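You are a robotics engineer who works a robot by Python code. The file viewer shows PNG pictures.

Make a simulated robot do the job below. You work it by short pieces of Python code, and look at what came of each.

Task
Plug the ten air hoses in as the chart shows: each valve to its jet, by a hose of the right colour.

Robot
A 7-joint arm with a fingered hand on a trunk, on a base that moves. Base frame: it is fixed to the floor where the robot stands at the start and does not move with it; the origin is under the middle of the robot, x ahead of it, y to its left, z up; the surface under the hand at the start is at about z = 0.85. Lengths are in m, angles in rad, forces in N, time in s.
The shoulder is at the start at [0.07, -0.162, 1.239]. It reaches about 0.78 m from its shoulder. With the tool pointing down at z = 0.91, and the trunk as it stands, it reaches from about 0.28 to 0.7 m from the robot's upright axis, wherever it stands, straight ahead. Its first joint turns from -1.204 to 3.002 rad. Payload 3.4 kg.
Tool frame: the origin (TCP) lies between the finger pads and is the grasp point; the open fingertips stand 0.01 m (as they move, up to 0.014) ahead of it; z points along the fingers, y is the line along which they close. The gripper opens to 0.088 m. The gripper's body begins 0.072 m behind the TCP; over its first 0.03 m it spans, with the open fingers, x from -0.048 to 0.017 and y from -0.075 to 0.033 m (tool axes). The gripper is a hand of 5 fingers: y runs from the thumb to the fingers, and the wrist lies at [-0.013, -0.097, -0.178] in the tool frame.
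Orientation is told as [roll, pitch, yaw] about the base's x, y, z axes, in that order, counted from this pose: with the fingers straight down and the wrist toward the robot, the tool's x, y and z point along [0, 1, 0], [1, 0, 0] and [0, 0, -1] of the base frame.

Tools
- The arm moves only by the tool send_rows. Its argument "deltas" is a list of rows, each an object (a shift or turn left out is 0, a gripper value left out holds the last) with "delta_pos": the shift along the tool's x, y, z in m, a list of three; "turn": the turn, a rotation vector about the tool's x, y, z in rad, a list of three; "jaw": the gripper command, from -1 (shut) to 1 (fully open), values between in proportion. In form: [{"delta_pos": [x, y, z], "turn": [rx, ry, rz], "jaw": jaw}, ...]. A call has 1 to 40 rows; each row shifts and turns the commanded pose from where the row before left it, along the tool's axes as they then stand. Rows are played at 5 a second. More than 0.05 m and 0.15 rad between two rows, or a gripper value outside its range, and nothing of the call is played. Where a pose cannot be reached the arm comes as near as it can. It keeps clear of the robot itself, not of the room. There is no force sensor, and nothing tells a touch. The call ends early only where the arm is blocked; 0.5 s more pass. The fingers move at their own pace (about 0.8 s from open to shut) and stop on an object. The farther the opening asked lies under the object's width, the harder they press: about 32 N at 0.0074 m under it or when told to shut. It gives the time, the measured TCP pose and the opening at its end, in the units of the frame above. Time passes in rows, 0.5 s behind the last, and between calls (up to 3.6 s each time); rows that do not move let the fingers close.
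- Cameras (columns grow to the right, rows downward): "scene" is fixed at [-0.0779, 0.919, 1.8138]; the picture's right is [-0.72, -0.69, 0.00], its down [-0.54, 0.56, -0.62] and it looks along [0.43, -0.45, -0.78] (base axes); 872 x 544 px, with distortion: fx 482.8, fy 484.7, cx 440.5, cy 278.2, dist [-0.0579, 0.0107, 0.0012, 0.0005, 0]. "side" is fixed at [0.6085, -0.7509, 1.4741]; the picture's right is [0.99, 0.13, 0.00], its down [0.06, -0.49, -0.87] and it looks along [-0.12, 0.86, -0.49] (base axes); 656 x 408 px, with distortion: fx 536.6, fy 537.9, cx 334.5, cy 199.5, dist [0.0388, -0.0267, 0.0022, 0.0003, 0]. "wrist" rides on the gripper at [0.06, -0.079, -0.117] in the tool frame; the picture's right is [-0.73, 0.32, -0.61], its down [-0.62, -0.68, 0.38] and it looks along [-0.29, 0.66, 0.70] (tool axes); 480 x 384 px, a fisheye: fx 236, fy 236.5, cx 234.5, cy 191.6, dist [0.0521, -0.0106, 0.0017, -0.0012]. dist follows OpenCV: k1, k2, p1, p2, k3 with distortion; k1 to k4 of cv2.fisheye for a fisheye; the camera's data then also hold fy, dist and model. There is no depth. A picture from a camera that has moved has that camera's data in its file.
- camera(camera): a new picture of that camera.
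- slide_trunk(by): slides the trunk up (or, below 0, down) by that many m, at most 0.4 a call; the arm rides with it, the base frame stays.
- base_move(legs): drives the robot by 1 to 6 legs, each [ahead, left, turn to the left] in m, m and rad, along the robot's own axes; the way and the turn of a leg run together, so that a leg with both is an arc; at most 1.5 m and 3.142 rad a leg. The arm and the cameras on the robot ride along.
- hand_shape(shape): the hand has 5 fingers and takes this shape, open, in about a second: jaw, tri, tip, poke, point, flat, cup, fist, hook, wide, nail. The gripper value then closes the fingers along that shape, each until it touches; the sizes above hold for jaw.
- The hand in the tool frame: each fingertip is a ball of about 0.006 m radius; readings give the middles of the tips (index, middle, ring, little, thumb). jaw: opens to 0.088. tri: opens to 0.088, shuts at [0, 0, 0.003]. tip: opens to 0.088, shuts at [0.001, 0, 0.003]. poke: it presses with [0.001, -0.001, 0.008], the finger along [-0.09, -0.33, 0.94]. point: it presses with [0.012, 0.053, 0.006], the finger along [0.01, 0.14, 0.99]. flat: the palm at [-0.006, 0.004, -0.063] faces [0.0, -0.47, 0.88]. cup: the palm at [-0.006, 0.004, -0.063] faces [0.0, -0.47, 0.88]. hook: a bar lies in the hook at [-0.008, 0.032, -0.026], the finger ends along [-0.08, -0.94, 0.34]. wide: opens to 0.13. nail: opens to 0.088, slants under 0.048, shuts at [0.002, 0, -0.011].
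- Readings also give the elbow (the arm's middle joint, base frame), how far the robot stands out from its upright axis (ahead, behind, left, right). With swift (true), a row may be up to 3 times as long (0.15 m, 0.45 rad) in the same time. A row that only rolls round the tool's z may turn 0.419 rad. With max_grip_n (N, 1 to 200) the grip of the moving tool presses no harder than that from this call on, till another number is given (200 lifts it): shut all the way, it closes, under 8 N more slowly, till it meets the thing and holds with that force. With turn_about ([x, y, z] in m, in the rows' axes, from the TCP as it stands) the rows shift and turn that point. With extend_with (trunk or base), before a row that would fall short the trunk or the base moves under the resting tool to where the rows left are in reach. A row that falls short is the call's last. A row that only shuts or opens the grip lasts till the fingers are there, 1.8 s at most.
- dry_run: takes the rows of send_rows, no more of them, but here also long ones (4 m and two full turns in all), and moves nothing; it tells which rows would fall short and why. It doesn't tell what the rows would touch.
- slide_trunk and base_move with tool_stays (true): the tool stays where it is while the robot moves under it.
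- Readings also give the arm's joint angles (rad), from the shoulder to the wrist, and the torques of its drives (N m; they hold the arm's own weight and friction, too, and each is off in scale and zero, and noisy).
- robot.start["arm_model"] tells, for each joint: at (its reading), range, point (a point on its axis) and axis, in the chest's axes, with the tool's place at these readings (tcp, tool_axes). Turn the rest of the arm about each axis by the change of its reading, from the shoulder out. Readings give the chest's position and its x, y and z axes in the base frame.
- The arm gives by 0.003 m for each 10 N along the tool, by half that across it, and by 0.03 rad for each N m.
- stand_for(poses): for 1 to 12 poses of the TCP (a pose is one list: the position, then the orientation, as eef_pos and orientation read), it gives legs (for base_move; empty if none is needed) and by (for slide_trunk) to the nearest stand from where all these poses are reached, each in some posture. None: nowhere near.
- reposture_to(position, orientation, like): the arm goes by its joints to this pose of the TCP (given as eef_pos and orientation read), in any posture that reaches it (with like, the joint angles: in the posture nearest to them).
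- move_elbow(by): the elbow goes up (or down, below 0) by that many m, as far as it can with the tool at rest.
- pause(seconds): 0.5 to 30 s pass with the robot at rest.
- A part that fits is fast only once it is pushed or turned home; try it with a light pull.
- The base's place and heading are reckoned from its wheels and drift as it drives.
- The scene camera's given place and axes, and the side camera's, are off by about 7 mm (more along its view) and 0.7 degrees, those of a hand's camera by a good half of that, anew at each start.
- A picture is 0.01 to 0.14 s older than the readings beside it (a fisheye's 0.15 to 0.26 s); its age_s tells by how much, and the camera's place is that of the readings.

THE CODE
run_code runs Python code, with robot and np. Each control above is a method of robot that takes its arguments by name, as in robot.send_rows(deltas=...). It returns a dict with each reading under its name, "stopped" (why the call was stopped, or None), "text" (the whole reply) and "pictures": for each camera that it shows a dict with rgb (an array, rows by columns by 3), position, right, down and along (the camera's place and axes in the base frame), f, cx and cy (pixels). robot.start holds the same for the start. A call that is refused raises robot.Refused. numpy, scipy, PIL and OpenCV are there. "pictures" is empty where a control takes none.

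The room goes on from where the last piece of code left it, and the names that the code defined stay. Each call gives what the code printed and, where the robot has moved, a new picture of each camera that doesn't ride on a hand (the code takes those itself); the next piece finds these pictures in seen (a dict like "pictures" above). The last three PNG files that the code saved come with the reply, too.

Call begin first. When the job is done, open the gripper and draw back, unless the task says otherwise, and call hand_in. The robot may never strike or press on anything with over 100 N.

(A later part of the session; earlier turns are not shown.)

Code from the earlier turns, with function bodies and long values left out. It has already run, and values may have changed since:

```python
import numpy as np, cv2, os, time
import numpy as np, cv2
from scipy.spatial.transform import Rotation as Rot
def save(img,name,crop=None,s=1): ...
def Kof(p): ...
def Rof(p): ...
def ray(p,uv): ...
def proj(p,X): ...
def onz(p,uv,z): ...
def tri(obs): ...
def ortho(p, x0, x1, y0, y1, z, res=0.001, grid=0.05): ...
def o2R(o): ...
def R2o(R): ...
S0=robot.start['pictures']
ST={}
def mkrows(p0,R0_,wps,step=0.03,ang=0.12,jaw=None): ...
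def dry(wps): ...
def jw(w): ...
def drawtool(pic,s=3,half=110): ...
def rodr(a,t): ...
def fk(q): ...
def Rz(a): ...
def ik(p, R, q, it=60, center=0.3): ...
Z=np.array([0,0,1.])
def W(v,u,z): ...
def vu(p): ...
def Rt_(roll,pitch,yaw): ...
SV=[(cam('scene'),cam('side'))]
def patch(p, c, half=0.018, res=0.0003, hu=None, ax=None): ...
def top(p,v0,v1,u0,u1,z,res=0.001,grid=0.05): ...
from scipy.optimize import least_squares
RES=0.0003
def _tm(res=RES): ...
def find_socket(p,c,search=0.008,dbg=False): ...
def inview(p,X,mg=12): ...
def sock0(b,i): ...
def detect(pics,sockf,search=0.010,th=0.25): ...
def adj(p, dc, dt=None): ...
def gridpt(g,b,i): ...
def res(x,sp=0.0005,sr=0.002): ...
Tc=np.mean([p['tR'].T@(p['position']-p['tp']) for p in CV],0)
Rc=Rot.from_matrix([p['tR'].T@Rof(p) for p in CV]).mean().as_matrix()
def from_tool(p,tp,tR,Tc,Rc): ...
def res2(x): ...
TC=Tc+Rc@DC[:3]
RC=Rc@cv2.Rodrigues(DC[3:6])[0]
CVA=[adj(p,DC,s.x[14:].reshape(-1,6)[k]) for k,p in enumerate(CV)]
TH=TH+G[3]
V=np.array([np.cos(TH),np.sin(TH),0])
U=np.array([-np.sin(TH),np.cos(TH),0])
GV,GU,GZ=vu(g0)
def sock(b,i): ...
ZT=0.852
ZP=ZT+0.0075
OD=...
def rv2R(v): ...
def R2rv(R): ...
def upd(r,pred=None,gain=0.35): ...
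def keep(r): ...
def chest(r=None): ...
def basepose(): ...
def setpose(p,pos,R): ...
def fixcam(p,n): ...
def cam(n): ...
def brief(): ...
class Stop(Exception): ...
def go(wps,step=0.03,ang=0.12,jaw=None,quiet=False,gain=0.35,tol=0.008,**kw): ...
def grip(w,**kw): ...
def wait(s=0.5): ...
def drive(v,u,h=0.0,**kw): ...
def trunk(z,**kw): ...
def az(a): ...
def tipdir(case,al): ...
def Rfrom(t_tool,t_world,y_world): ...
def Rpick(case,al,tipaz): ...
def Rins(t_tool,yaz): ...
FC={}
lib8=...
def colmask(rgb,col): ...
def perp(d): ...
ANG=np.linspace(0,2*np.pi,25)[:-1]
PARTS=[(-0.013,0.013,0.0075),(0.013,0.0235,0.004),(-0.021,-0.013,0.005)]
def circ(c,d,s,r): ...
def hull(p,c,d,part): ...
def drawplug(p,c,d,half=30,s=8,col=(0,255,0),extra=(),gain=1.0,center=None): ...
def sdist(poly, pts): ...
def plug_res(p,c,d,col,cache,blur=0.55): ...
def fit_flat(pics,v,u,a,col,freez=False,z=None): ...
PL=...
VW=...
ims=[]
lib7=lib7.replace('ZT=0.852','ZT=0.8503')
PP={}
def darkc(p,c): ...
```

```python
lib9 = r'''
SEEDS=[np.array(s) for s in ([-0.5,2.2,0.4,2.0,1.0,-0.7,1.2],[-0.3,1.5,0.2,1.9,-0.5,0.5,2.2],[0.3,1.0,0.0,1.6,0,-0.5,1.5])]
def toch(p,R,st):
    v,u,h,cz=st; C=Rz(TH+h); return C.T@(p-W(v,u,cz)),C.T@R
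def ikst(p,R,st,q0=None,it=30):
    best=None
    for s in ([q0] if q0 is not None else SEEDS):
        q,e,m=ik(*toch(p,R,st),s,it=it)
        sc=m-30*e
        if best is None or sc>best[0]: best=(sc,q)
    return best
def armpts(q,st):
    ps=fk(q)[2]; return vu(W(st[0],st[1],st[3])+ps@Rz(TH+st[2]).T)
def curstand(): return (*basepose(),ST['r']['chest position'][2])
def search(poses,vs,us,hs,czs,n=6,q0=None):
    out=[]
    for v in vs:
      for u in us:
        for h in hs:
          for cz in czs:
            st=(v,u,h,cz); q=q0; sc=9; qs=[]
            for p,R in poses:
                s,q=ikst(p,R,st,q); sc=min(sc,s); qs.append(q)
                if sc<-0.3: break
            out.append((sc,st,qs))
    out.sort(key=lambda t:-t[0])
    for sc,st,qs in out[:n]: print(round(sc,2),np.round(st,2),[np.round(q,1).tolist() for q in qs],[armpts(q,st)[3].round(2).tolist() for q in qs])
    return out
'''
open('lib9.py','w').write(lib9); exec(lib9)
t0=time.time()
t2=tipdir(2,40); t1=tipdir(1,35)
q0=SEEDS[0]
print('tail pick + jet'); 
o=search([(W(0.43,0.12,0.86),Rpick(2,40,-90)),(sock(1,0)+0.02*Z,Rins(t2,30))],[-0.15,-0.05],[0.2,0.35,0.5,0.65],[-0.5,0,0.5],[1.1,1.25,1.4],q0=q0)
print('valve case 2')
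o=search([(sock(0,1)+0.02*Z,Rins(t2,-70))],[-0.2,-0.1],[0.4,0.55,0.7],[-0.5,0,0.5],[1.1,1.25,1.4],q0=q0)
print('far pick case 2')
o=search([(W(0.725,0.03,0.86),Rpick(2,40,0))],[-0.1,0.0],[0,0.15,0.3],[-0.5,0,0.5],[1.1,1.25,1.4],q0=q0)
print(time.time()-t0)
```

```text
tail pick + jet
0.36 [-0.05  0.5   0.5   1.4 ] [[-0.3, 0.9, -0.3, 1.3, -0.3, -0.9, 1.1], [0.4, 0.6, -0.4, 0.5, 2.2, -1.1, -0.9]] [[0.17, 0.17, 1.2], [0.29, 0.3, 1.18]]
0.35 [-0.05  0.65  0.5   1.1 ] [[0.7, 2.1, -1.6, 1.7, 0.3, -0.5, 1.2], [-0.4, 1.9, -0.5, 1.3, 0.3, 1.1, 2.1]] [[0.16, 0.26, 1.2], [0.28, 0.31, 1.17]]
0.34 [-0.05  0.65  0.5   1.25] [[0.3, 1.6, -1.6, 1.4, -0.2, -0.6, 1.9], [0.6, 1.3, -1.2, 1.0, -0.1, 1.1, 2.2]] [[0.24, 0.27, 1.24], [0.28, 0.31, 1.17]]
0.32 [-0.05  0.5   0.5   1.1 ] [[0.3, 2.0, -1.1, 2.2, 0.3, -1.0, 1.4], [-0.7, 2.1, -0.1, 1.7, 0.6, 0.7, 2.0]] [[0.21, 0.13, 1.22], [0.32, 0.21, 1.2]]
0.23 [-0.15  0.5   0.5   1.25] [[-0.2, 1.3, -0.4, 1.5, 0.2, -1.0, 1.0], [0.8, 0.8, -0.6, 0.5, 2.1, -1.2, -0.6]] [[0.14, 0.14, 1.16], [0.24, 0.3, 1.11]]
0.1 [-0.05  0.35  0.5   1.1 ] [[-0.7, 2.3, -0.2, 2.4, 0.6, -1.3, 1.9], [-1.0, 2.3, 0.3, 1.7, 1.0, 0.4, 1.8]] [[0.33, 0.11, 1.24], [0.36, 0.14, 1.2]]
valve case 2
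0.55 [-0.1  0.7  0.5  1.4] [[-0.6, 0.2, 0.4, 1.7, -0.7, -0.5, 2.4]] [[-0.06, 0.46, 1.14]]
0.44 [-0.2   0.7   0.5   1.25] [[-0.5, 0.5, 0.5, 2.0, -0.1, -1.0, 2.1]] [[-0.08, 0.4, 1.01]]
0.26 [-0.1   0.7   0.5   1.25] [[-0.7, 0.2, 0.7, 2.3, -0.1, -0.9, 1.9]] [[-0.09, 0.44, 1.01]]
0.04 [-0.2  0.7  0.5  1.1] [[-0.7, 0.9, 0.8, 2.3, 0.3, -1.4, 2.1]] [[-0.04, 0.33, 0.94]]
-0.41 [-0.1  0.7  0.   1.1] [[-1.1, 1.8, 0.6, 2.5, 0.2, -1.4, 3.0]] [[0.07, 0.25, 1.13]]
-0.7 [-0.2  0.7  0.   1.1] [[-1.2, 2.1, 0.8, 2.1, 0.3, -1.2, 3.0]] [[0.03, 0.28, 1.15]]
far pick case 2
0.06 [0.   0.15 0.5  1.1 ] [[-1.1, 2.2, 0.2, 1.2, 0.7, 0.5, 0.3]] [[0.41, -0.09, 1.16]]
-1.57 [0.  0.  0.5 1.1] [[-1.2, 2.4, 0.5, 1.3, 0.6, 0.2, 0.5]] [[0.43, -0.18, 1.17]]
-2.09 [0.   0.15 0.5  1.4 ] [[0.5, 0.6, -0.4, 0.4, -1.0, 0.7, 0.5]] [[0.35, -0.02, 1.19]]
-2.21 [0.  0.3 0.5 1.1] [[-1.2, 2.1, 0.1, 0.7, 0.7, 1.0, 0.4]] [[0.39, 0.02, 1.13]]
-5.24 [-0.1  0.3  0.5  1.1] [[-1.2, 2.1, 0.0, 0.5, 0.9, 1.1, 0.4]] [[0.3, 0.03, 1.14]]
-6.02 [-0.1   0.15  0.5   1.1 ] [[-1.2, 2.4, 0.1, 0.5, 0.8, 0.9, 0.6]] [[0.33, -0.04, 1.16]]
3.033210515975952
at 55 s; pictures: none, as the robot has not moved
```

```python
upd(robot.pause(seconds=0.5))
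for n,p0 in (('scene',S0['scene']),('side',cam('side'))):
  FC[n]=(S0[n]['position'],Rof(S0[n]))
  for it in range(3):
    p=fixcam(p0,n); X=[];uv=[];sg=[]
    for b in (0,1):
        for i in range(10):
            c=sock(b,i)-0.0025*Z; X.append(c); uv.append(proj(p,darkc(p,c))); sg.append(0.4)
    if it>0:
      for k in ('Y1r','R1l','R1r','R2l','B3l','B1f','Y1l','R2r'):
        c,d,col=PP[k]
        if (n,k) in (('scene','B3l'),('side','Y1l')): continue
        c2,_,_,e=fit_flat([p],*vu(c)[:2],PL[k][2],col); X.append(c); uv.append(proj(p,c2)); sg.append(0.6)
    X=np.array(X);uv=np.array(uv);sg=np.array(sg)[:,None]
    f=lambda x: np.r_[((proj(adj(S0[n],x),X)-uv)/sg).ravel(),x[:3]/[0.008,0.008,0.02],x[3:]/0.015]
    s=least_squares(f,np.zeros(6),loss='soft_l1',x_scale=0.001); a=adj(S0[n],s.x); FC[n]=(a['position'],Rof(a))
  print(n,s.x); print((proj(a,X)-uv).round(1).T)
q0=np.array([0.0,1.0,-0.3,1.4,0.0,-0.5,1.4])
print('tail pick + jet'); 
o=search([(W(0.43,0.12,0.86),Rpick(2,40,-90)),(W(0.43,0.25,0.98),Rt_(0,0,0.3)),(sock(1,0)+0.02*Z,Rins(t2,25))],[-0.05,0.03],[0.35,0.45,0.55,0.65],[0,0.4,0.8],[1.25,1.35,1.44],q0=q0)
print('valve case 2')
o=search([(sock(0,1)+0.02*Z,Rins(t2,-70))],[-0.2,-0.1,0],[0.55,0.65,0.75,0.85],[-0.4,0,0.4],[1.25,1.35,1.44],q0=q0)
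print('valve case 1')
o=search([(sock(0,1)+0.02*Z,Rins(t1,80))],[-0.2,-0.1,0],[0.15,0.3,0.45],[0,0.4,0.8],[1.25,1.35,1.44],q0=q0)
print('far pick case 2')
o=search([(W(0.725,0.03,0.86),Rpick(2,40,0))],[0.05,0.1,0.15],[0,0.15,0.3],[0,0.4,0.8],[1.2,1.3,1.4],q0=q0)
print('near pick case 1')
o=search([(W(0.305,0.03,0.86),Rpick(1,35,180))],[-0.05,0.05],[-0.3,-0.15,0,0.15],[0.4,0.8,1.2],[1.2,1.3,1.4],q0=q0)
```

```text
scene [-0.0012  0.0031 -0.0064 -0.0062 -0.0009  0.0121]
[[-0.1 -0.1 -0.1 -0.1 -0.1 -0.1 -0.1  0.1 -0.  -0.   0.2  0.2  0.1  0.   0.   0.1  0.2  0.1  0.  -0.1 -0.2  0.1 -0.4  0.4 -0.3 -0.1  0.1]
 [ 0.2  0.1  0.2  0.2  0.1  0.1 -0.1 -0.1 -0.  -0.2 -0.   0.1 -0.1 -0.2 -0.2 -0.2  0.2 -0.1 -0.4 -0.3  0.4 -0.1  0.2 -0.1  0.4  0.6  0.8]]
side [-0.0082  0.0048 -0.0027  0.0021  0.0144  0.0036]
[[ 0.5 -0.6  0.3  0.3  1.6 -0.4  0.3 -0.4 -0.3 -0.2 -0.4 -0.8 -0.8  0.5  0.8  0.5  0.9  0.2 -0.1  0.  -0.3 -0.3  0.3 -0.7 -0.4  0.5 -0.5]
 [ 0.2  0.3 -0.3 -0.1 -0.3 -0.1  0.   0.1  0.1  0.3  0.1  0.1 -0.1 -0.3 -0.4 -0.5 -0.1  0.1 -0.3  0.   3.2  0.4  3.1  0.1  0.8  0.5 -0.7]]
tail pick + jet
0.57 [-0.05  0.55  0.4   1.35] [[-0.3, 1.1, -0.5, 1.4, -0.2, -0.8, 1.2], [0.0, 1.7, -1.0, 1.8, -0.3, -0.2, 2.1], [0.5, 0.9, -0.9, 0.9, -0.5, 0.8, 2.3]] [[0.17, 0.17, 1.2], [0.21, 0.15, 1.38], [0.27, 0.26, 1.17]]
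0.49 [0.03 0.55 0.   1.35] [[0.0, 0.9, -0.7, 1.5, -0.3, -0.9, 0.8], [0.1, 1.3, -0.7, 2.0, 0.8, -0.6, 0.5], [0.5, 0.6, -0.9, 1.1, 2.0, -0.8, -0.5]] [[0.13, 0.16, 1.15], [0.13, 0.09, 1.27], [0.25, 0.23, 1.13]]
0.49 [0.03 0.45 0.   1.44] [[0.1, 0.5, -0.6, 1.2, -0.6, -0.9, 0.9], [0.1, 0.9, -0.7, 1.9, 0.4, -0.8, 0.6], [0.6, 0.2, -0.8, 0.5, 2.0, -0.8, -0.9]] [[0.14, 0.16, 1.16], [0.14, 0.06, 1.24], [0.28, 0.26, 1.19]]
0.48 [-0.05  0.65  0.4   1.25] [[-0.4, 1.6, -0.7, 1.4, -0.1, -0.6, 1.7], [0.7, 2.0, -1.5, 1.7, -0.6, 0.3, 2.3], [0.8, 1.3, -1.5, 1.0, -0.1, 0.9, 2.2]] [[0.21, 0.25, 1.24], [0.14, 0.24, 1.32], [0.27, 0.3, 1.17]]
0.45 [0.03 0.45 0.4  1.44] [[-0.3, 0.7, -0.4, 1.3, -0.6, -1.0, 1.1], [-0.7, 1.2, -0.2, 2.0, 0.0, -0.6, 1.2], [0.7, 0.8, -1.7, 1.0, 0.6, 0.6, 1.5]] [[0.18, 0.14, 1.2], [0.21, 0.05, 1.32], [0.37, 0.21, 1.25]]
0.45 [0.03 0.55 0.4  1.35] [[-0.6, 1.2, -0.4, 1.6, -0.3, -1.0, 1.4], [0.0, 1.8, -1.3, 2.1, -0.8, -0.5, 2.5], [0.2, 1.1, -0.8, 1.3, -0.3, 0.6, 2.2]] [[0.21, 0.15, 1.23], [0.28, 0.15, 1.41], [0.3, 0.2, 1.2]]
valve case 2
0.97 [-0.2   0.85  0.    1.35] [[0.1, 0.6, -0.0, 1.2, 0.0, -0.4, 1.7]] [[-0.07, 0.52, 1.1]]
0.89 [-0.1   0.85  0.    1.35] [[-0.3, 0.6, 0.1, 1.5, -0.0, -0.4, 1.9]] [[-0.07, 0.51, 1.1]]
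0.87 [ 0.    0.85 -0.4   1.35] [[-0.1, 0.6, -0.2, 1.6, 0.0, -0.4, 1.7]] [[-0.07, 0.52, 1.09]]
0.86 [-0.1   0.85 -0.4   1.35] [[0.2, 0.5, -0.3, 1.4, 0.0, -0.5, 1.6]] [[-0.07, 0.53, 1.08]]
0.84 [-0.1   0.85  0.    1.44] [[-0.1, 0.4, 0.1, 1.1, -0.2, -0.1, 1.8]] [[-0.02, 0.55, 1.16]]
0.83 [ 0.    0.85 -0.4   1.44] [[-0.0, 0.4, -0.2, 1.2, -0.1, -0.1, 1.7]] [[-0.03, 0.55, 1.16]]
valve case 1
1.01 [-0.2   0.45  0.4   1.44] [[0.1, 0.6, -0.7, 1.3, -1.1, -0.3, 0.7]] [[0.04, 0.2, 1.18]]
0.95 [-0.1   0.45  0.4   1.44] [[-0.1, 0.6, -0.7, 1.6, -1.2, -0.4, 0.6]] [[0.08, 0.17, 1.18]]
0.94 [-0.2   0.45  0.    1.35] [[0.7, 0.5, -1.4, 1.5, -0.4, -0.4, 0.2]] [[0.05, 0.16, 1.14]]
0.87 [0.   0.45 0.   1.44] [[-0.1, 0.5, -0.9, 1.6, -1.1, -0.3, 0.3]] [[0.05, 0.17, 1.16]]
0.85 [-0.1   0.45  0.    1.44] [[0.2, 0.5, -1.1, 1.4, -0.9, -0.3, 0.4]] [[0.04, 0.18, 1.16]]
0.81 [-0.2   0.45  0.8   1.44] [[-0.3, 0.8, -0.4, 1.4, -1.4, -0.4, 1.1]] [[0.07, 0.21, 1.21]]
far pick case 2
1.16 [0.05 0.   0.8  1.3 ] [[0.4, 1.1, -1.0, 1.2, -0.4, 0.0, 0.8]] [[0.46, -0.19, 1.17]]
1.15 [0.1  0.15 0.4  1.3 ] [[0.6, 1.0, -1.1, 1.2, -0.7, 0.3, 0.9]] [[0.42, -0.16, 1.15]]
1.1 [0.15 0.   0.8  1.4 ] [[-0.1, 0.8, -0.5, 1.2, -0.9, -0.0, 0.8]] [[0.48, -0.2, 1.18]]
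1.06 [0.15 0.15 0.4  1.3 ] [[0.4, 1.1, -1.1, 1.5, -0.8, 0.1, 0.9]] [[0.45, -0.19, 1.17]]
1.06 [0.1 0.  0.8 1.3] [[0.2, 1.2, -0.9, 1.5, -0.4, -0.1, 0.8]] [[0.5, -0.22, 1.18]]
0.98 [0.15 0.   0.4  1.3 ] [[0.9, 0.9, -1.6, 1.5, -0.0, -0.3, 0.4]] [[0.52, -0.25, 1.16]]
near pick case 1
0.99 [ 0.05 -0.15  1.2   1.4 ] [[0.1, 1.0, -1.3, 1.5, 0.0, 0.2, 1.4]] [[0.47, -0.2, 1.22]]
0.98 [0.05 0.   0.8  1.4 ] [[0.3, 1.0, -1.5, 1.5, -0.4, 0.4, 1.5]] [[0.43, -0.2, 1.23]]
0.91 [ 0.05 -0.3   0.8   1.3 ] [[0.8, 0.5, -1.5, 1.4, 1.6, -0.5, -0.1]] [[0.45, -0.3, 1.11]]
0.85 [-0.05 -0.15  1.2   1.3 ] [[0.3, 1.4, -1.3, 1.7, -0.2, 0.4, 1.7]] [[0.41, -0.22, 1.21]]
0.85 [-0.05 -0.15  1.2   1.4 ] [[0.3, 1.0, -1.3, 1.2, -0.0, 0.6, 1.5]] [[0.38, -0.18, 1.23]]
0.82 [-0.05 -0.3   1.2   1.2 ] [[0.6, 1.2, -1.1, 1.7, 2.0, -0.6, -0.2]] [[0.42, -0.31, 1.1]]
at 55 s; pictures: scene, side
```

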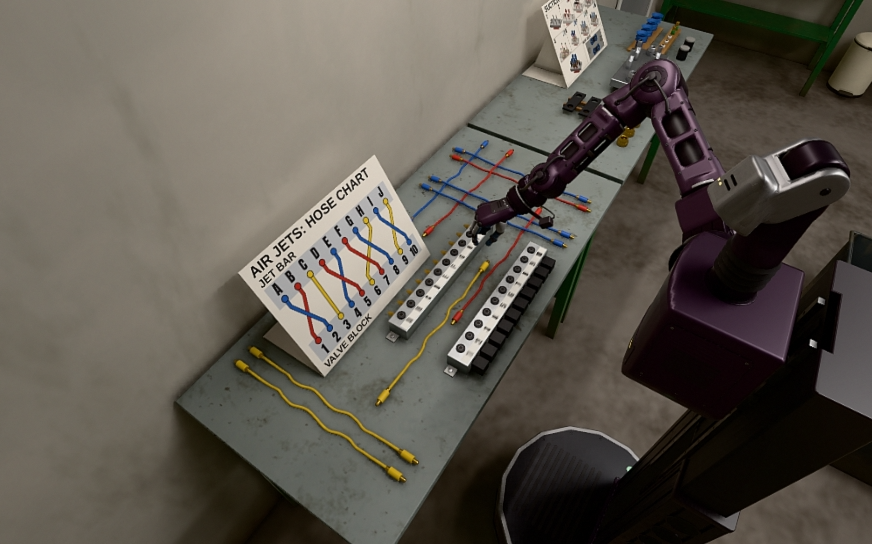

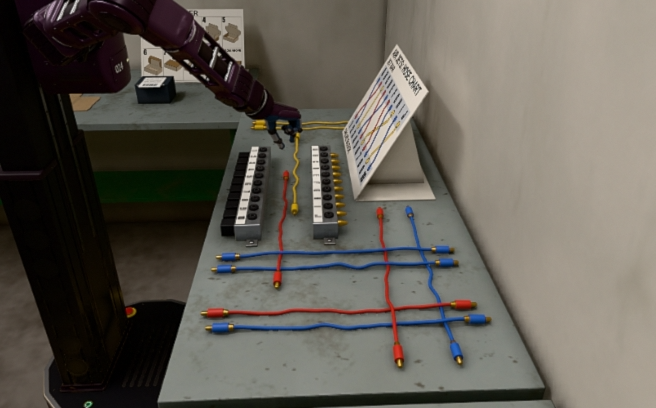

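```python
lib10 = r'''
USED=set()
PIN=np.array([0.0,-0.0006,0.003])
def sockobs(p,search=0.008,th=0.25,maxd=0.45):
    O=[]
    for b in (0,1):
        for i in range(10):
            c=sock(b,i)
            if (b,i) in USED or not inview(p,c) or np.linalg.norm(c-p['position'])>maxd: continue
            X,a,b2,col=find_socket(p,c,search)
            if a>0.4 and b2>th and col<22: O.append((b,i,proj(p,X),X-c))
    return O
def refine(p,search=0.006,sp=0.001,sr=0.002,quiet=False,th=0.25):
    # refine one picture's pose on the sockets
    O=sockobs(p,search,th)
    if len(O)<2: 
        print('refine: few sockets',len(O)); return p
    X=np.array([sock(o[0],o[1]) for o in O]); uv=np.array([o[2] for o in O]); z6=np.zeros(6)
    f=lambda x: np.r_[((proj(adj(p,z6,x),X)-uv)/0.2).ravel(),x[:3]/sp,x[3:]/sr]
    s=least_squares(f,z6,loss='cauchy',f_scale=2,x_scale=0.001); q=adj(p,z6,s.x); q['tp']=p['tp']+s.x[:3]; q['tR']=rv2R(s.x[3:])@p['tR']
    r=np.abs(proj(q,X)-uv).max(1)
    if not quiet: print('refine n',len(O),'good',(r<0.5).sum(),'shift',(vu(s.x[:3])*1000).round(1),'rot',(vu(s.x[3:])*1000).round(1),'res',np.median(r).round(2))
    return q
def applyOD(dR,dt):
    OD['R']=dR@OD['R']; OD['t']=dR@OD['t']+dt
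    for a,b in (('p','R'),('mp','mR')): ST[a]=dR@ST[a]+dt; ST[b]=dR@ST[b]
def localize(p=None,search=0.014,th=0.25):
    p=p or cam('wrist')
    for it in range(2):
        O=sockobs(p,search if it==0 else 0.005,th)
        if len(O)<2: print('localize: too few sockets',len(O)); return p
        X=np.array([sock(o[0],o[1]) for o in O]); uv=np.array([o[2] for o in O]); z6=np.zeros(6)
        full=lambda x: np.array([x[0],x[1],x[2],x[4],x[5],x[3]])
        f=lambda x: np.r_[((proj(adj(p,z6,full(x)),X)-uv)/0.2).ravel(),x[:2]/0.02,x[2]/0.001,x[3]/0.02,x[4:]/0.002]
        d0=-np.median([o[3] for o in O],0)
        s=least_squares(f,np.r_[d0[:2],0,0,0,0],loss='cauchy',f_scale=2,x_scale=0.001); x=s.x
        r=np.abs(proj(adj(p,z6,full(x)),X)-uv).max(1)
        dR=Rz(x[3]); dt=p['tp']+np.r_[x[:2],0]-dR@p['tp']
        if it==0 or np.linalg.norm(x[:2])>0.0007: print('localize n',len(O),'good',(r<0.5).sum(),'shift',(vu(x[:3])*1000).round(1),'yaw',round(x[3],4),'tilt',x[4:].round(4),'res',np.median(r).round(2))
        applyOD(dR,dt); q=setpose(p,dR@p['position']+dt,dR@Rof(p)); q['tp']=dR@p['tp']+dt; q['tR']=dR@p['tR']; p=q
    return p
def toodom(p,R): return [float(x) for x in OD['R'].T@(p-OD['t'])],[float(x) for x in R2o(OD['R'].T@R)]
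def repost(p,R,q0):
    sc,q=ikst(p,R,curstand(),np.array(q0,float),it=60); a,b=toodom(p,R); print('like',q.round(2),round(sc,2))
    r=upd(robot.reposture_to(position=a,orientation=b,like=[float(x) for x in q])); print('repost',brief())
    if r['stopped']: print(r['text']); raise Stop()
def tcp_for(c,R): return np.array(c)-R@PIN
def look(pics,name='a.png',s=2): save(np.hstack([p['rgb'] for p in pics]),name,None,s)
'''
open('lib10.py','w').write(lib10); exec(lib10)
QH=np.array([0.0,1.0,-0.6,1.4,-0.5,-0.3,1.0])
o=search([(W(0.43,0.6265,0.86),Rpick(1,35,92)),(W(0.43,0.55,1.1),Rpick(1,35,92)),(sock(0,2)+0.1*Z,Rins(t1,80)),(sock(0,2)+0.02*Z,Rins(t1,80))],[-0.15,-0.08],[0.4,0.5,0.6],[0,0.3,0.6],[1.32,1.4],q0=QH)
```

```text
0.73 [-0.15  0.6   0.3   1.4 ] [[0.7, 0.5, -1.4, 0.8, 0.9, 0.0, 1.2], [0.7, 1.1, -0.9, 1.8, 0.9, -0.6, 1.2], [-0.4, 1.2, -0.4, 1.8, -1.4, -0.2, 1.2], [-0.1, 1.1, -0.8, 1.5, -1.9, -0.4, 1.7]] [[0.17, 0.41, 1.18], [0.15, 0.25, 1.28], [0.02, 0.19, 1.27], [0.05, 0.22, 1.23]]
0.61 [-0.08  0.6   0.    1.4 ] [[0.6, 0.3, -1.2, 0.9, 0.6, -0.2, 1.0], [0.7, 0.8, -1.0, 1.9, 0.8, -0.8, 1.2], [0.1, 1.1, -0.9, 1.9, -0.8, -0.2, 0.5], [-0.2, 0.7, -0.4, 1.6, -1.2, 0.2, 0.5]] [[0.16, 0.39, 1.15], [0.16, 0.24, 1.24], [0.02, 0.17, 1.25], [-0.03, 0.24, 1.16]]
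0.56 [-0.15  0.6   0.    1.32] [[0.7, 0.3, -1.2, 1.0, 0.9, -0.4, 0.8], [1.1, 0.7, -1.2, 1.7, 1.1, -0.8, 1.1], [0.7, 1.2, -1.3, 2.0, -0.1, -0.2, 0.1], [0.4, 1.0, -1.0, 1.7, -0.4, -0.1, 0.2]] [[0.14, 0.38, 1.11], [0.15, 0.25, 1.22], [0.01, 0.16, 1.22], [-0.0, 0.19, 1.16]]
0.54 [-0.15  0.5   0.6   1.4 ] [[0.4, 0.5, -0.7, 0.9, 0.3, -0.2, 1.4], [0.3, 1.2, -0.6, 1.9, 0.6, -0.7, 1.6], [-0.3, 1.4, -0.8, 2.0, -1.0, -0.8, 1.1], [-0.3, 1.1, -0.8, 1.6, -1.3, -0.7, 1.3]] [[0.17, 0.37, 1.15], [0.2, 0.21, 1.28], [0.16, 0.16, 1.32], [0.13, 0.18, 1.24]]
0.47 [-0.15  0.6   0.3   1.32] [[0.5, 0.6, -1.0, 1.3, 0.6, -0.4, 1.2], [0.8, 1.2, -0.9, 1.9, 1.0, -0.8, 1.2], [0.4, 1.6, -1.3, 2.0, -1.1, -0.4, 1.3], [0.3, 1.4, -1.3, 1.8, -1.4, -0.5, 1.4]] [[0.15, 0.35, 1.1], [0.16, 0.24, 1.24], [0.07, 0.18, 1.3], [0.08, 0.19, 1.24]]
0.47 [-0.15  0.6   0.6   1.4 ] [[0.3, 0.7, -0.8, 1.0, 0.4, -0.1, 1.4], [-0.1, 1.5, -0.5, 1.9, 0.5, -0.3, 1.9], [-0.2, 1.5, -1.1, 1.8, -1.4, -0.9, 1.7], [-0.2, 1.3, -1.1, 1.5, -1.5, -0.8, 1.7]] [[0.18, 0.4, 1.17], [0.19, 0.27, 1.38], [0.17, 0.26, 1.36], [0.15, 0.26, 1.28]]
at 55 s; pictures: none, as the robot has not moved
```

```python
trunk(1.40); drive(-0.10,0.54,0.3)
grip(0.034)
Rp=Rpick(1,35,92)
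repost(W(0.42,0.50,1.05),Rp,[0.3,1.2,-0.8,1.8,0.3,-0.4,1.3])
w=localize()
c,d,a,e=fit_flat([w],0.43,0.6265,92,'y'); print(vu(c),a,e)
look([w])
```

```text
trunk t58 vuz[0.4172, 0.2525, 1.1618] w0.0155 q[-0.99, 2.37, 0.43, 2.03, -0.12, -0.2, 1.98] elb[0.2, 0.03, 1.5] base[-0.078, 0.395, -0.01] cz1.397 
drive t60 vuz[0.4165, 0.5512, 1.1626] w0.0155 q[-0.99, 2.37, 0.43, 2.03, -0.12, -0.2, 1.98] elb[0.27, 0.27, 1.5] base[-0.1, 0.542, 0.299] cz1.399 
like [ 0.44  1.09 -0.91  1.91  0.55 -0.57  1.48] 0.61
repost t64 vuz[0.4202, 0.4999, 1.0506] w0.0325 q[0.42, 1.07, -0.88, 1.92, 0.54, -0.6, 1.47] elb[0.17, 0.18, 1.25] base[-0.1, 0.542, 0.299] cz1.397 
localize n 2 good 2 shift [-0.1  1.4 -0.9] yaw -0.0009 tilt [0.0002 0.0003] res 0.06
[0.4309 0.6292 0.8578] 90.03367615904307 0.06721202452749657
at 64 s; pictures: scene, side, a.png
```

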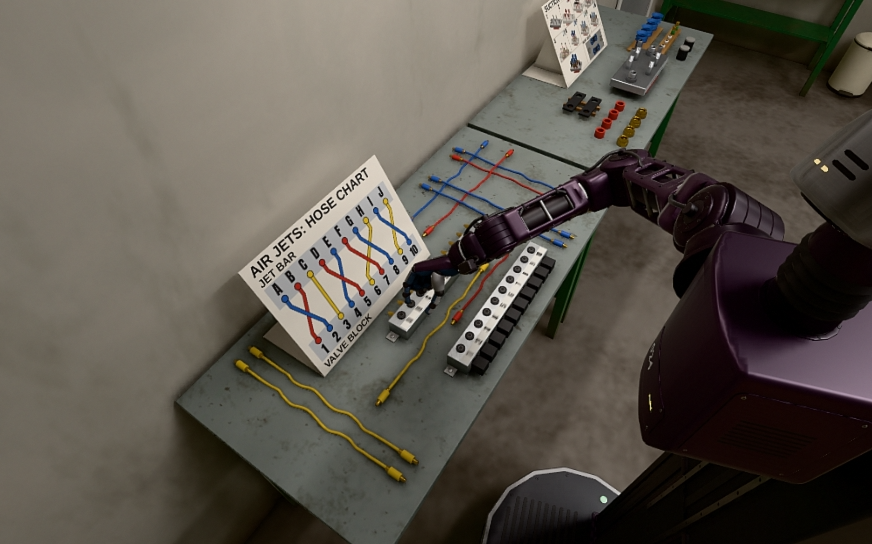

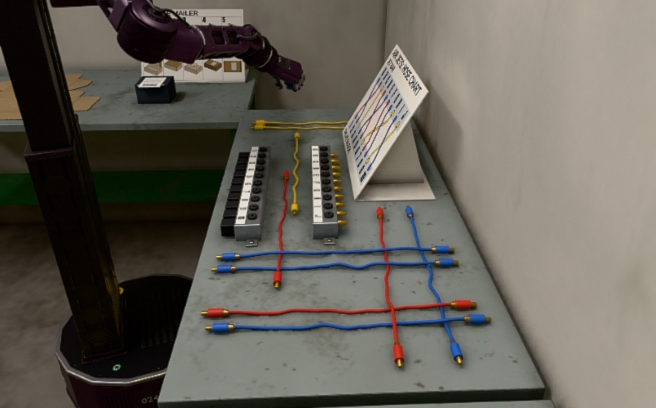

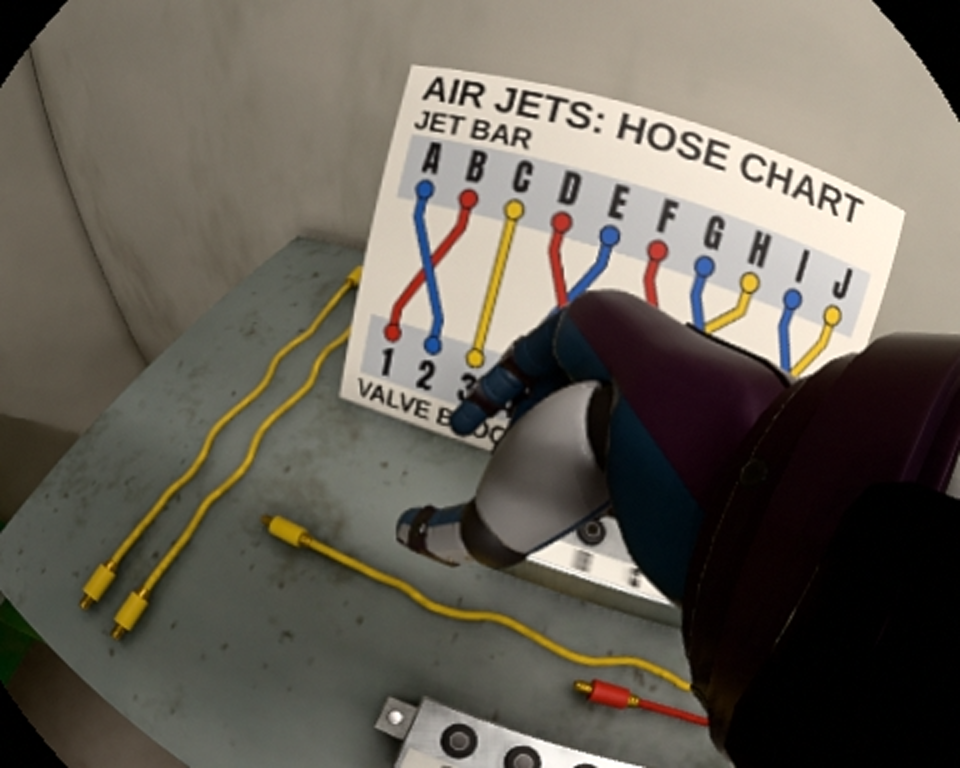

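```python
Rp=Rpick(1,35,a); g=c-0.003*d
go([(tcp_for(g+0.045*Z,Rp),Rp)]); w1=cam('wrist')
c,d,a,e=fit_flat([w1],*vu(c)[:2],a,'y'); print(vu(c),a,e)
i1=drawplug(w1,c,d,50,5)
Rp=Rpick(1,35,a); g=c-0.003*d
go([(tcp_for(g+0.012*Z,Rp),Rp)],step=0.012); w2=cam('wrist')
c2,d2,a2,e=fit_flat([w2],*vu(c)[:2],a,'y'); print(vu(c2),a2,e)
sd=cam('side'); sc=cam('scene')
save(np.hstack([i1,drawplug(w2,c2,d2,50,5)]),'a.png')
save(np.hstack([drawplug(sd,c,d,50,6),drawplug(sc,c,d,50,6)]),'b.png')
```

```text
t66 vuz[0.4306, 0.626, 0.9055] w0.0325 q[0.4, 0.47, -0.89, 1.32, 0.2, -0.49, 1.42] elb[0.17, 0.33, 1.14] base[-0.1, 0.544, 0.298] cz1.397  err [-1.   1.5  0.2] 0.008
[0.4324 0.6331 0.8578] 79.33457775666355 0.6133141644806198
t67 vuz[0.4308, 0.6295, 0.872] w0.0325 q[0.29, 0.29, -0.69, 1.18, -0.11, -0.5, 1.56] elb[0.14, 0.37, 1.11] base[-0.1, 0.544, 0.298] cz1.397  err [-1.3  1.2 -0.2] 0.007
[0.4311 0.6279 0.8578] 90.32748013768195 0.2916032964956212
at 67 s; pictures: scene, side, a.png, b.png
```

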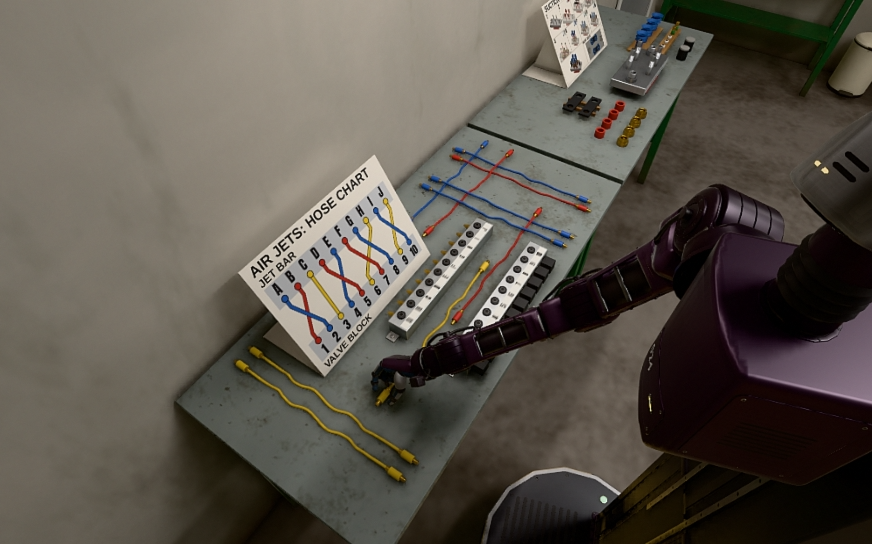

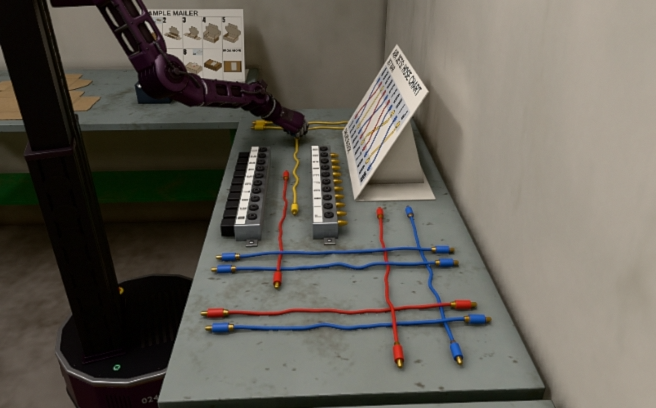

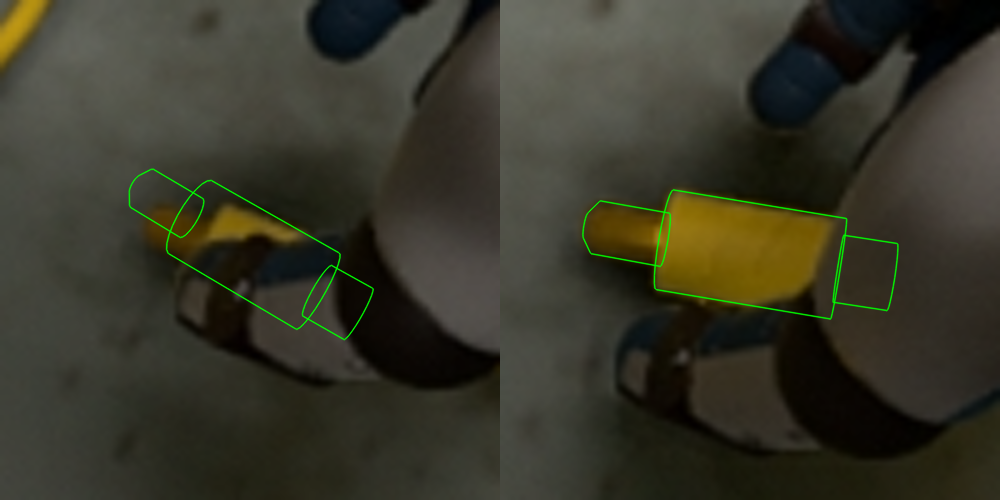

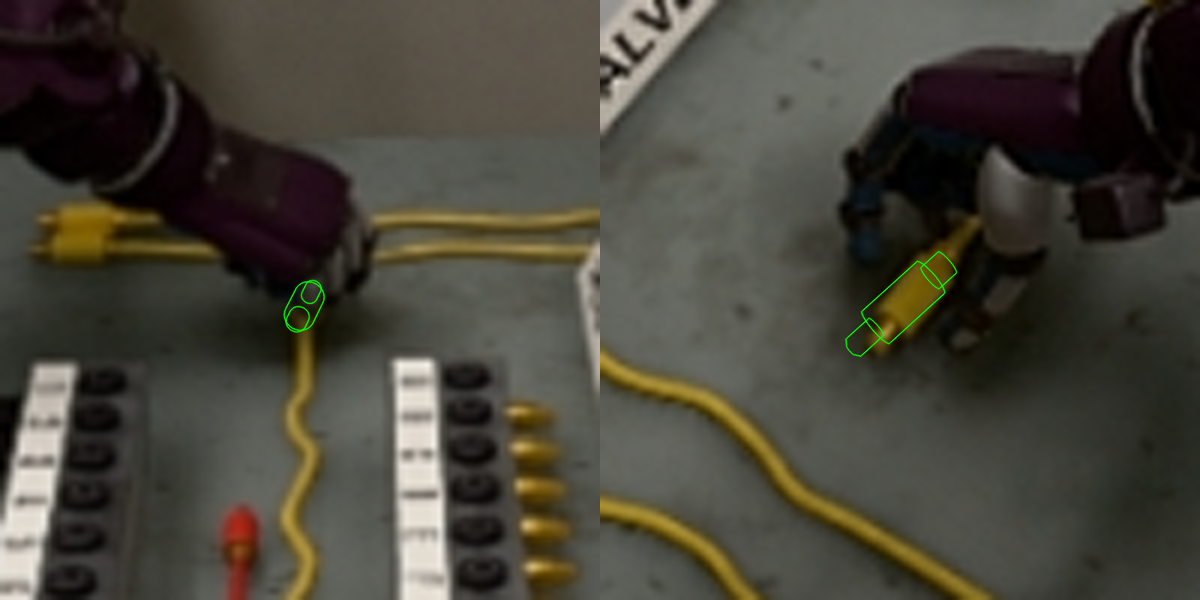

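```python
c=W(0.431,0.6285,ZP); d=az(90); Rp=Rpick(1,35,90); g=c-0.003*d
go([(tcp_for(g+0.0005*Z,Rp),Rp)],step=0.006); w1=cam('wrist')
r=keep(robot.send_rows(deltas=[{'jaw':jw(0.018)},{'jaw':-1},{'jaw':-1}],max_grip_n=20)); print(brief(),r['fingertips']); w2=cam('wrist')
go([(ST['p']+0.03*Z,Rp)],step=0.008); w3=cam('wrist'); print(ST['r']['fingertips'])
save(np.hstack([drawplug(w1,c,d,45,5,gain=1.5),drawplug(w2,c,d,45,5,gain=1.5),drawplug(w3,c+0.03*Z,d,45,5,gain=1.5)]),'a.png')
```

```text
t68 vuz[0.432, 0.6242, 0.8592] w0.0328 q[0.41, 0.38, -0.9, 1.06, 0.14, -0.3, 1.43] elb[0.17, 0.36, 1.13] base[-0.1, 0.544, 0.298] cz1.397  err [ 0.4  0.5 -1.6] 0.002
t69 vuz[0.4318, 0.6236, 0.8606] w0.0041 q[0.41, 0.38, -0.9, 1.07, 0.15, -0.3, 1.43] elb[0.17, 0.35, 1.13] base[-0.1, 0.544, 0.298] cz1.397  [[0.0013, 0.012, 0.0038], [-0.0067, -0.0028, -0.0396], [-0.021, -0.0061, -0.0469], [-0.031, -0.007, -0.052], [0.0009, -0.0117, 0.0035]]
t70 vuz[0.4306, 0.6214, 0.8907] w0.0077 q[0.41, 0.46, -0.92, 1.24, 0.15, -0.42, 1.48] elb[0.17, 0.34, 1.14] base[-0.1, 0.544, 0.298] cz1.397  err [-1.2 -2.5  0.5] 0.004
[[-0.0001, 0.0115, 0.0038], [-0.0067, -0.0024, -0.0483], [-0.0217, -0.0065, -0.0544], [-0.031, -0.0055, -0.0584], [0.0007, -0.0109, 0.0032]]
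at 70 s; pictures: scene, side, a.png
```

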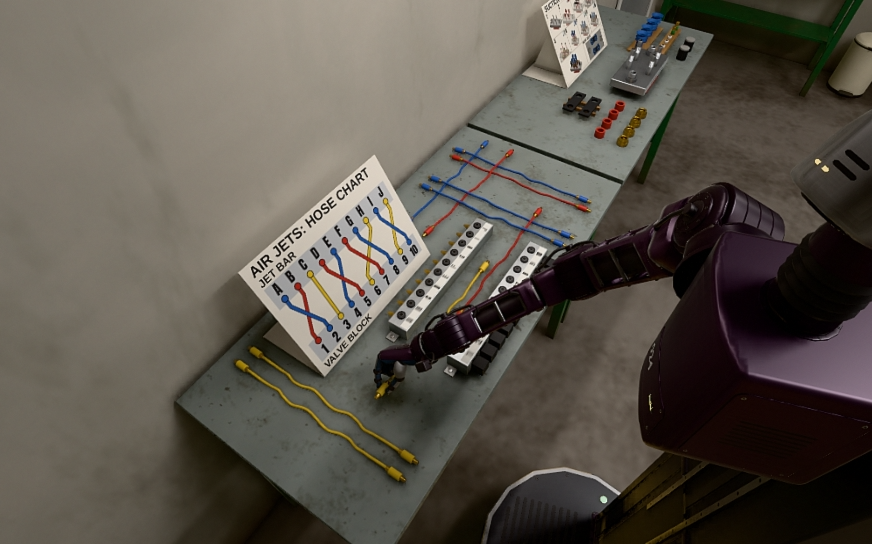

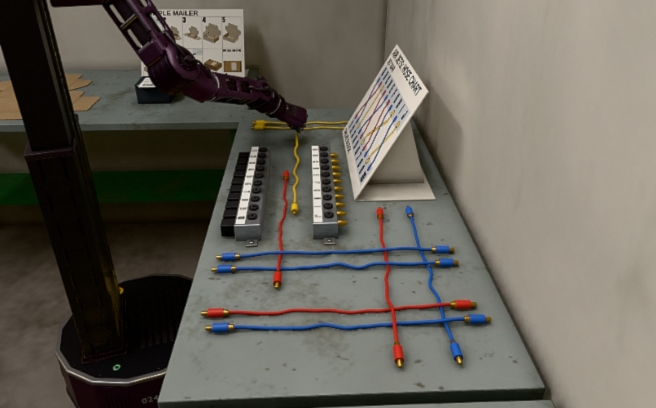

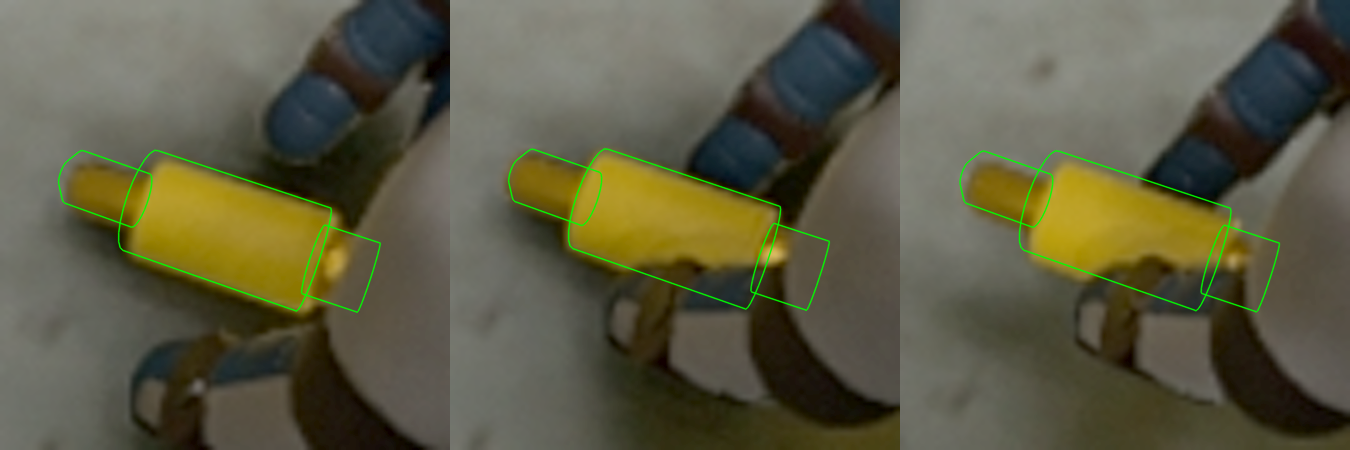

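```python
go([(W(0.42,0.60,1.0),Rp)],step=0.02); w1=cam('wrist'); s1=cam('scene')
Ri=Rins(t1,80)
go([(W(0.40,0.56,1.02),Ri)],step=0.02,ang=0.1); wait(1); w2=cam('wrist'); print(ST['r']['fingertips'])
ct=PIN+0.003*t1
save(np.hstack([drawplug(w,w['tp']+w['tR']@ct,w['tR']@t1,45,5,gain=1.5) for w in (w3,w1,w2)]),'a.png')
look([w2],'b.png')
save(np.hstack([drawplug(cam(n),W(0.42,0.45,0.96),None,110,3) for n in ('scene','side')]),'c.png')
```

```text
t72 vuz[0.4209, 0.5988, 0.9999] w0.0079 q[0.43, 0.7, -0.89, 1.75, 0.28, -0.75, 1.52] elb[0.18, 0.27, 1.18] base[-0.1, 0.544, 0.298] cz1.399  err [ 0.9 -1.2 -0.1] 0.004
t76 vuz[0.3997, 0.5608, 1.0194] w0.0100 q[0.68, 0.85, -1.48, 1.98, -0.4, -0.9, 0.39] elb[0.22, 0.25, 1.22] base[-0.1, 0.544, 0.298] cz1.400  err [-0.3  0.8 -0.6] 0.002
[[0.0004, 0.0097, 0.0031], [-0.0067, -0.0012, -0.0491], [-0.0216, -0.004, -0.0553], [-0.0315, -0.0042, -0.0591], [0.0013, -0.0117, 0.0022]]
at 80 s; pictures: scene, side, a.png, b.png, c.png
```

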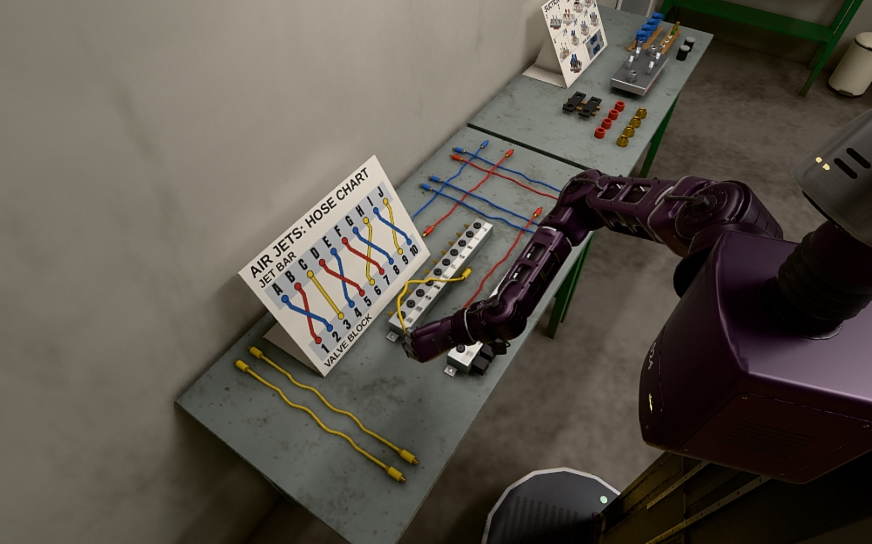

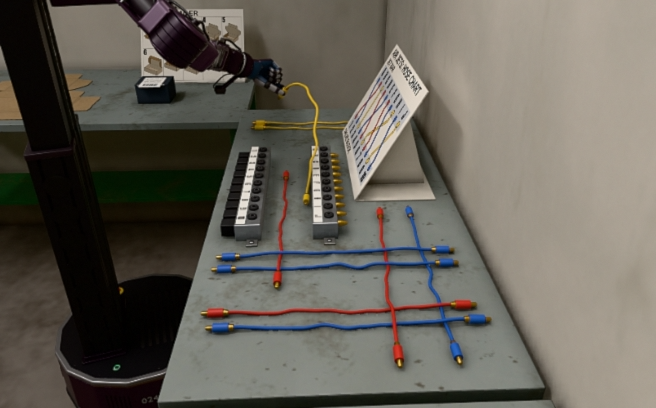

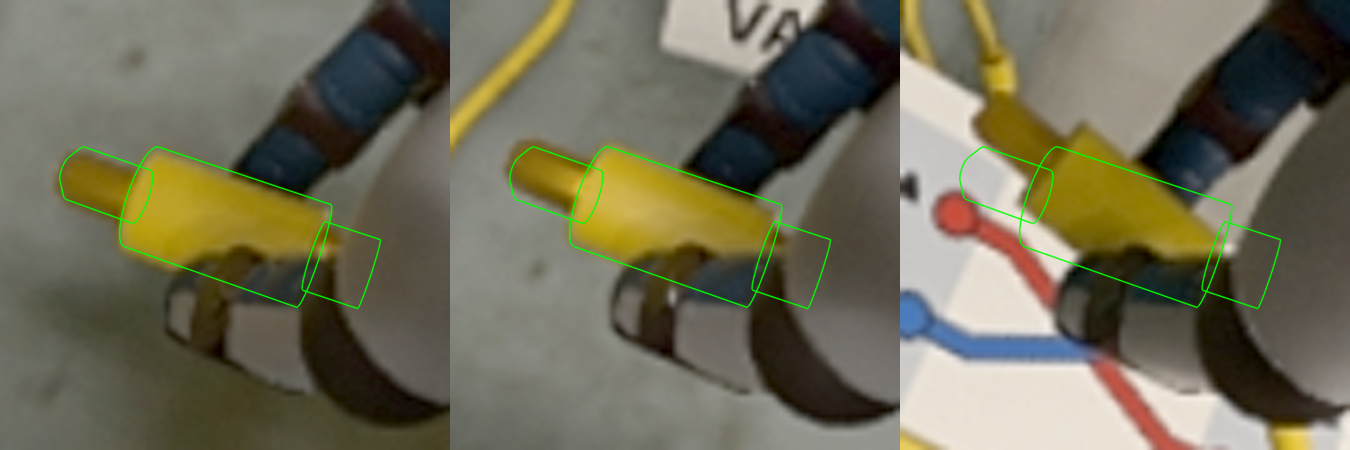

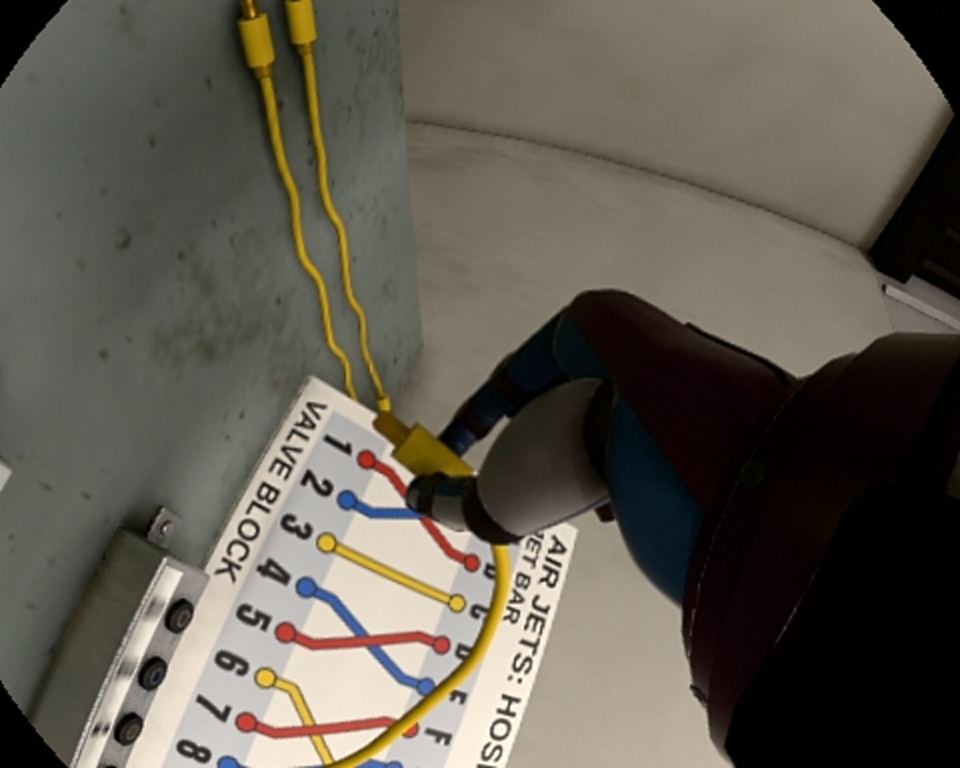

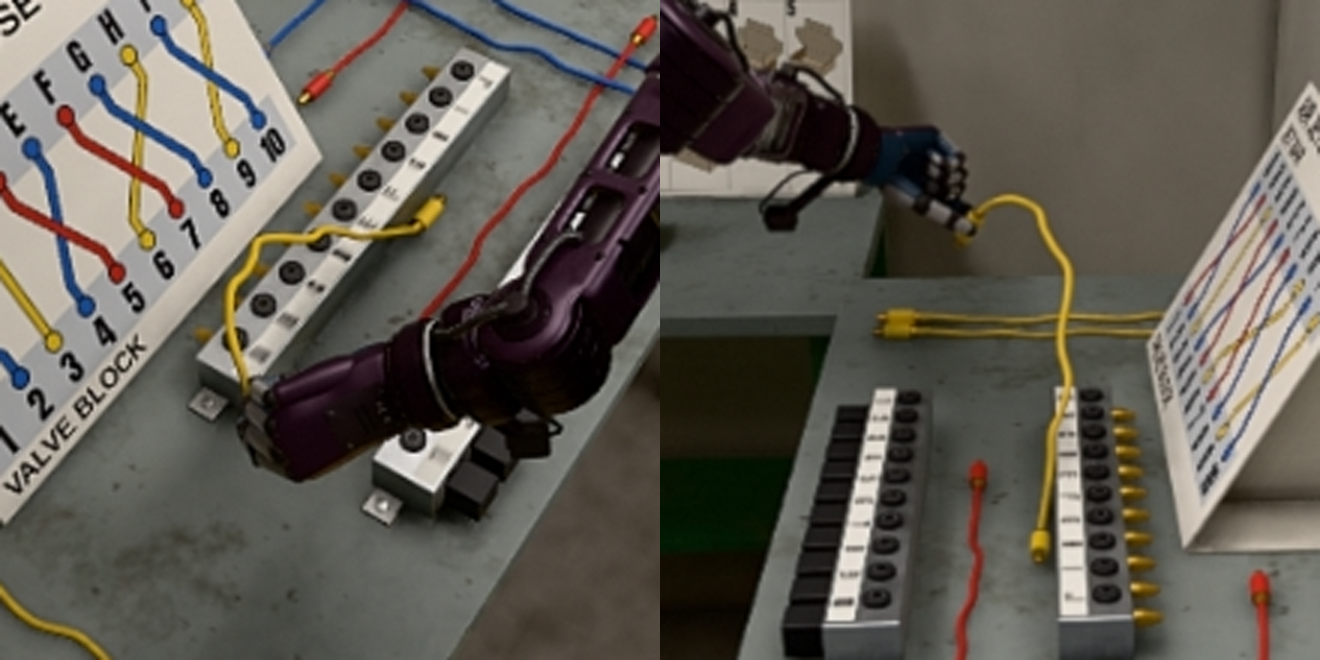

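```python
def zoomgrid(img,x0,y0,x1,y1,s=8,g=10,gain=1.5):
    im=cv2.resize(img[y0:y1,x0:x1],None,fx=s,fy=s,interpolation=cv2.INTER_CUBIC); im=(255*(im/255.)**(1/gain)).astype(np.uint8)
    for x in range(-(-x0//g)*g,x1,g):
        cv2.putText(im,str(x),(int((x-x0+.5)*s)-12,10),0,0.35,(0,255,255),1)
        for y in range(-(-y0//g)*g,y1,g): cv2.drawMarker(im,(int((x-x0+.5)*s),int((y-y0+.5)*s)),(0,255,255),0,4,1)
    for y in range(-(-y0//g)*g,y1,g): cv2.putText(im,str(y),(0,int((y-y0+.5)*s)+4),0,0.35,(0,255,255),1)
    return im
save(np.hstack([zoomgrid(w['rgb'],180,195,280,285,7) for w in (w1,w2)]),'a.png')
```

```text
at 80 s; pictures: a.png
```

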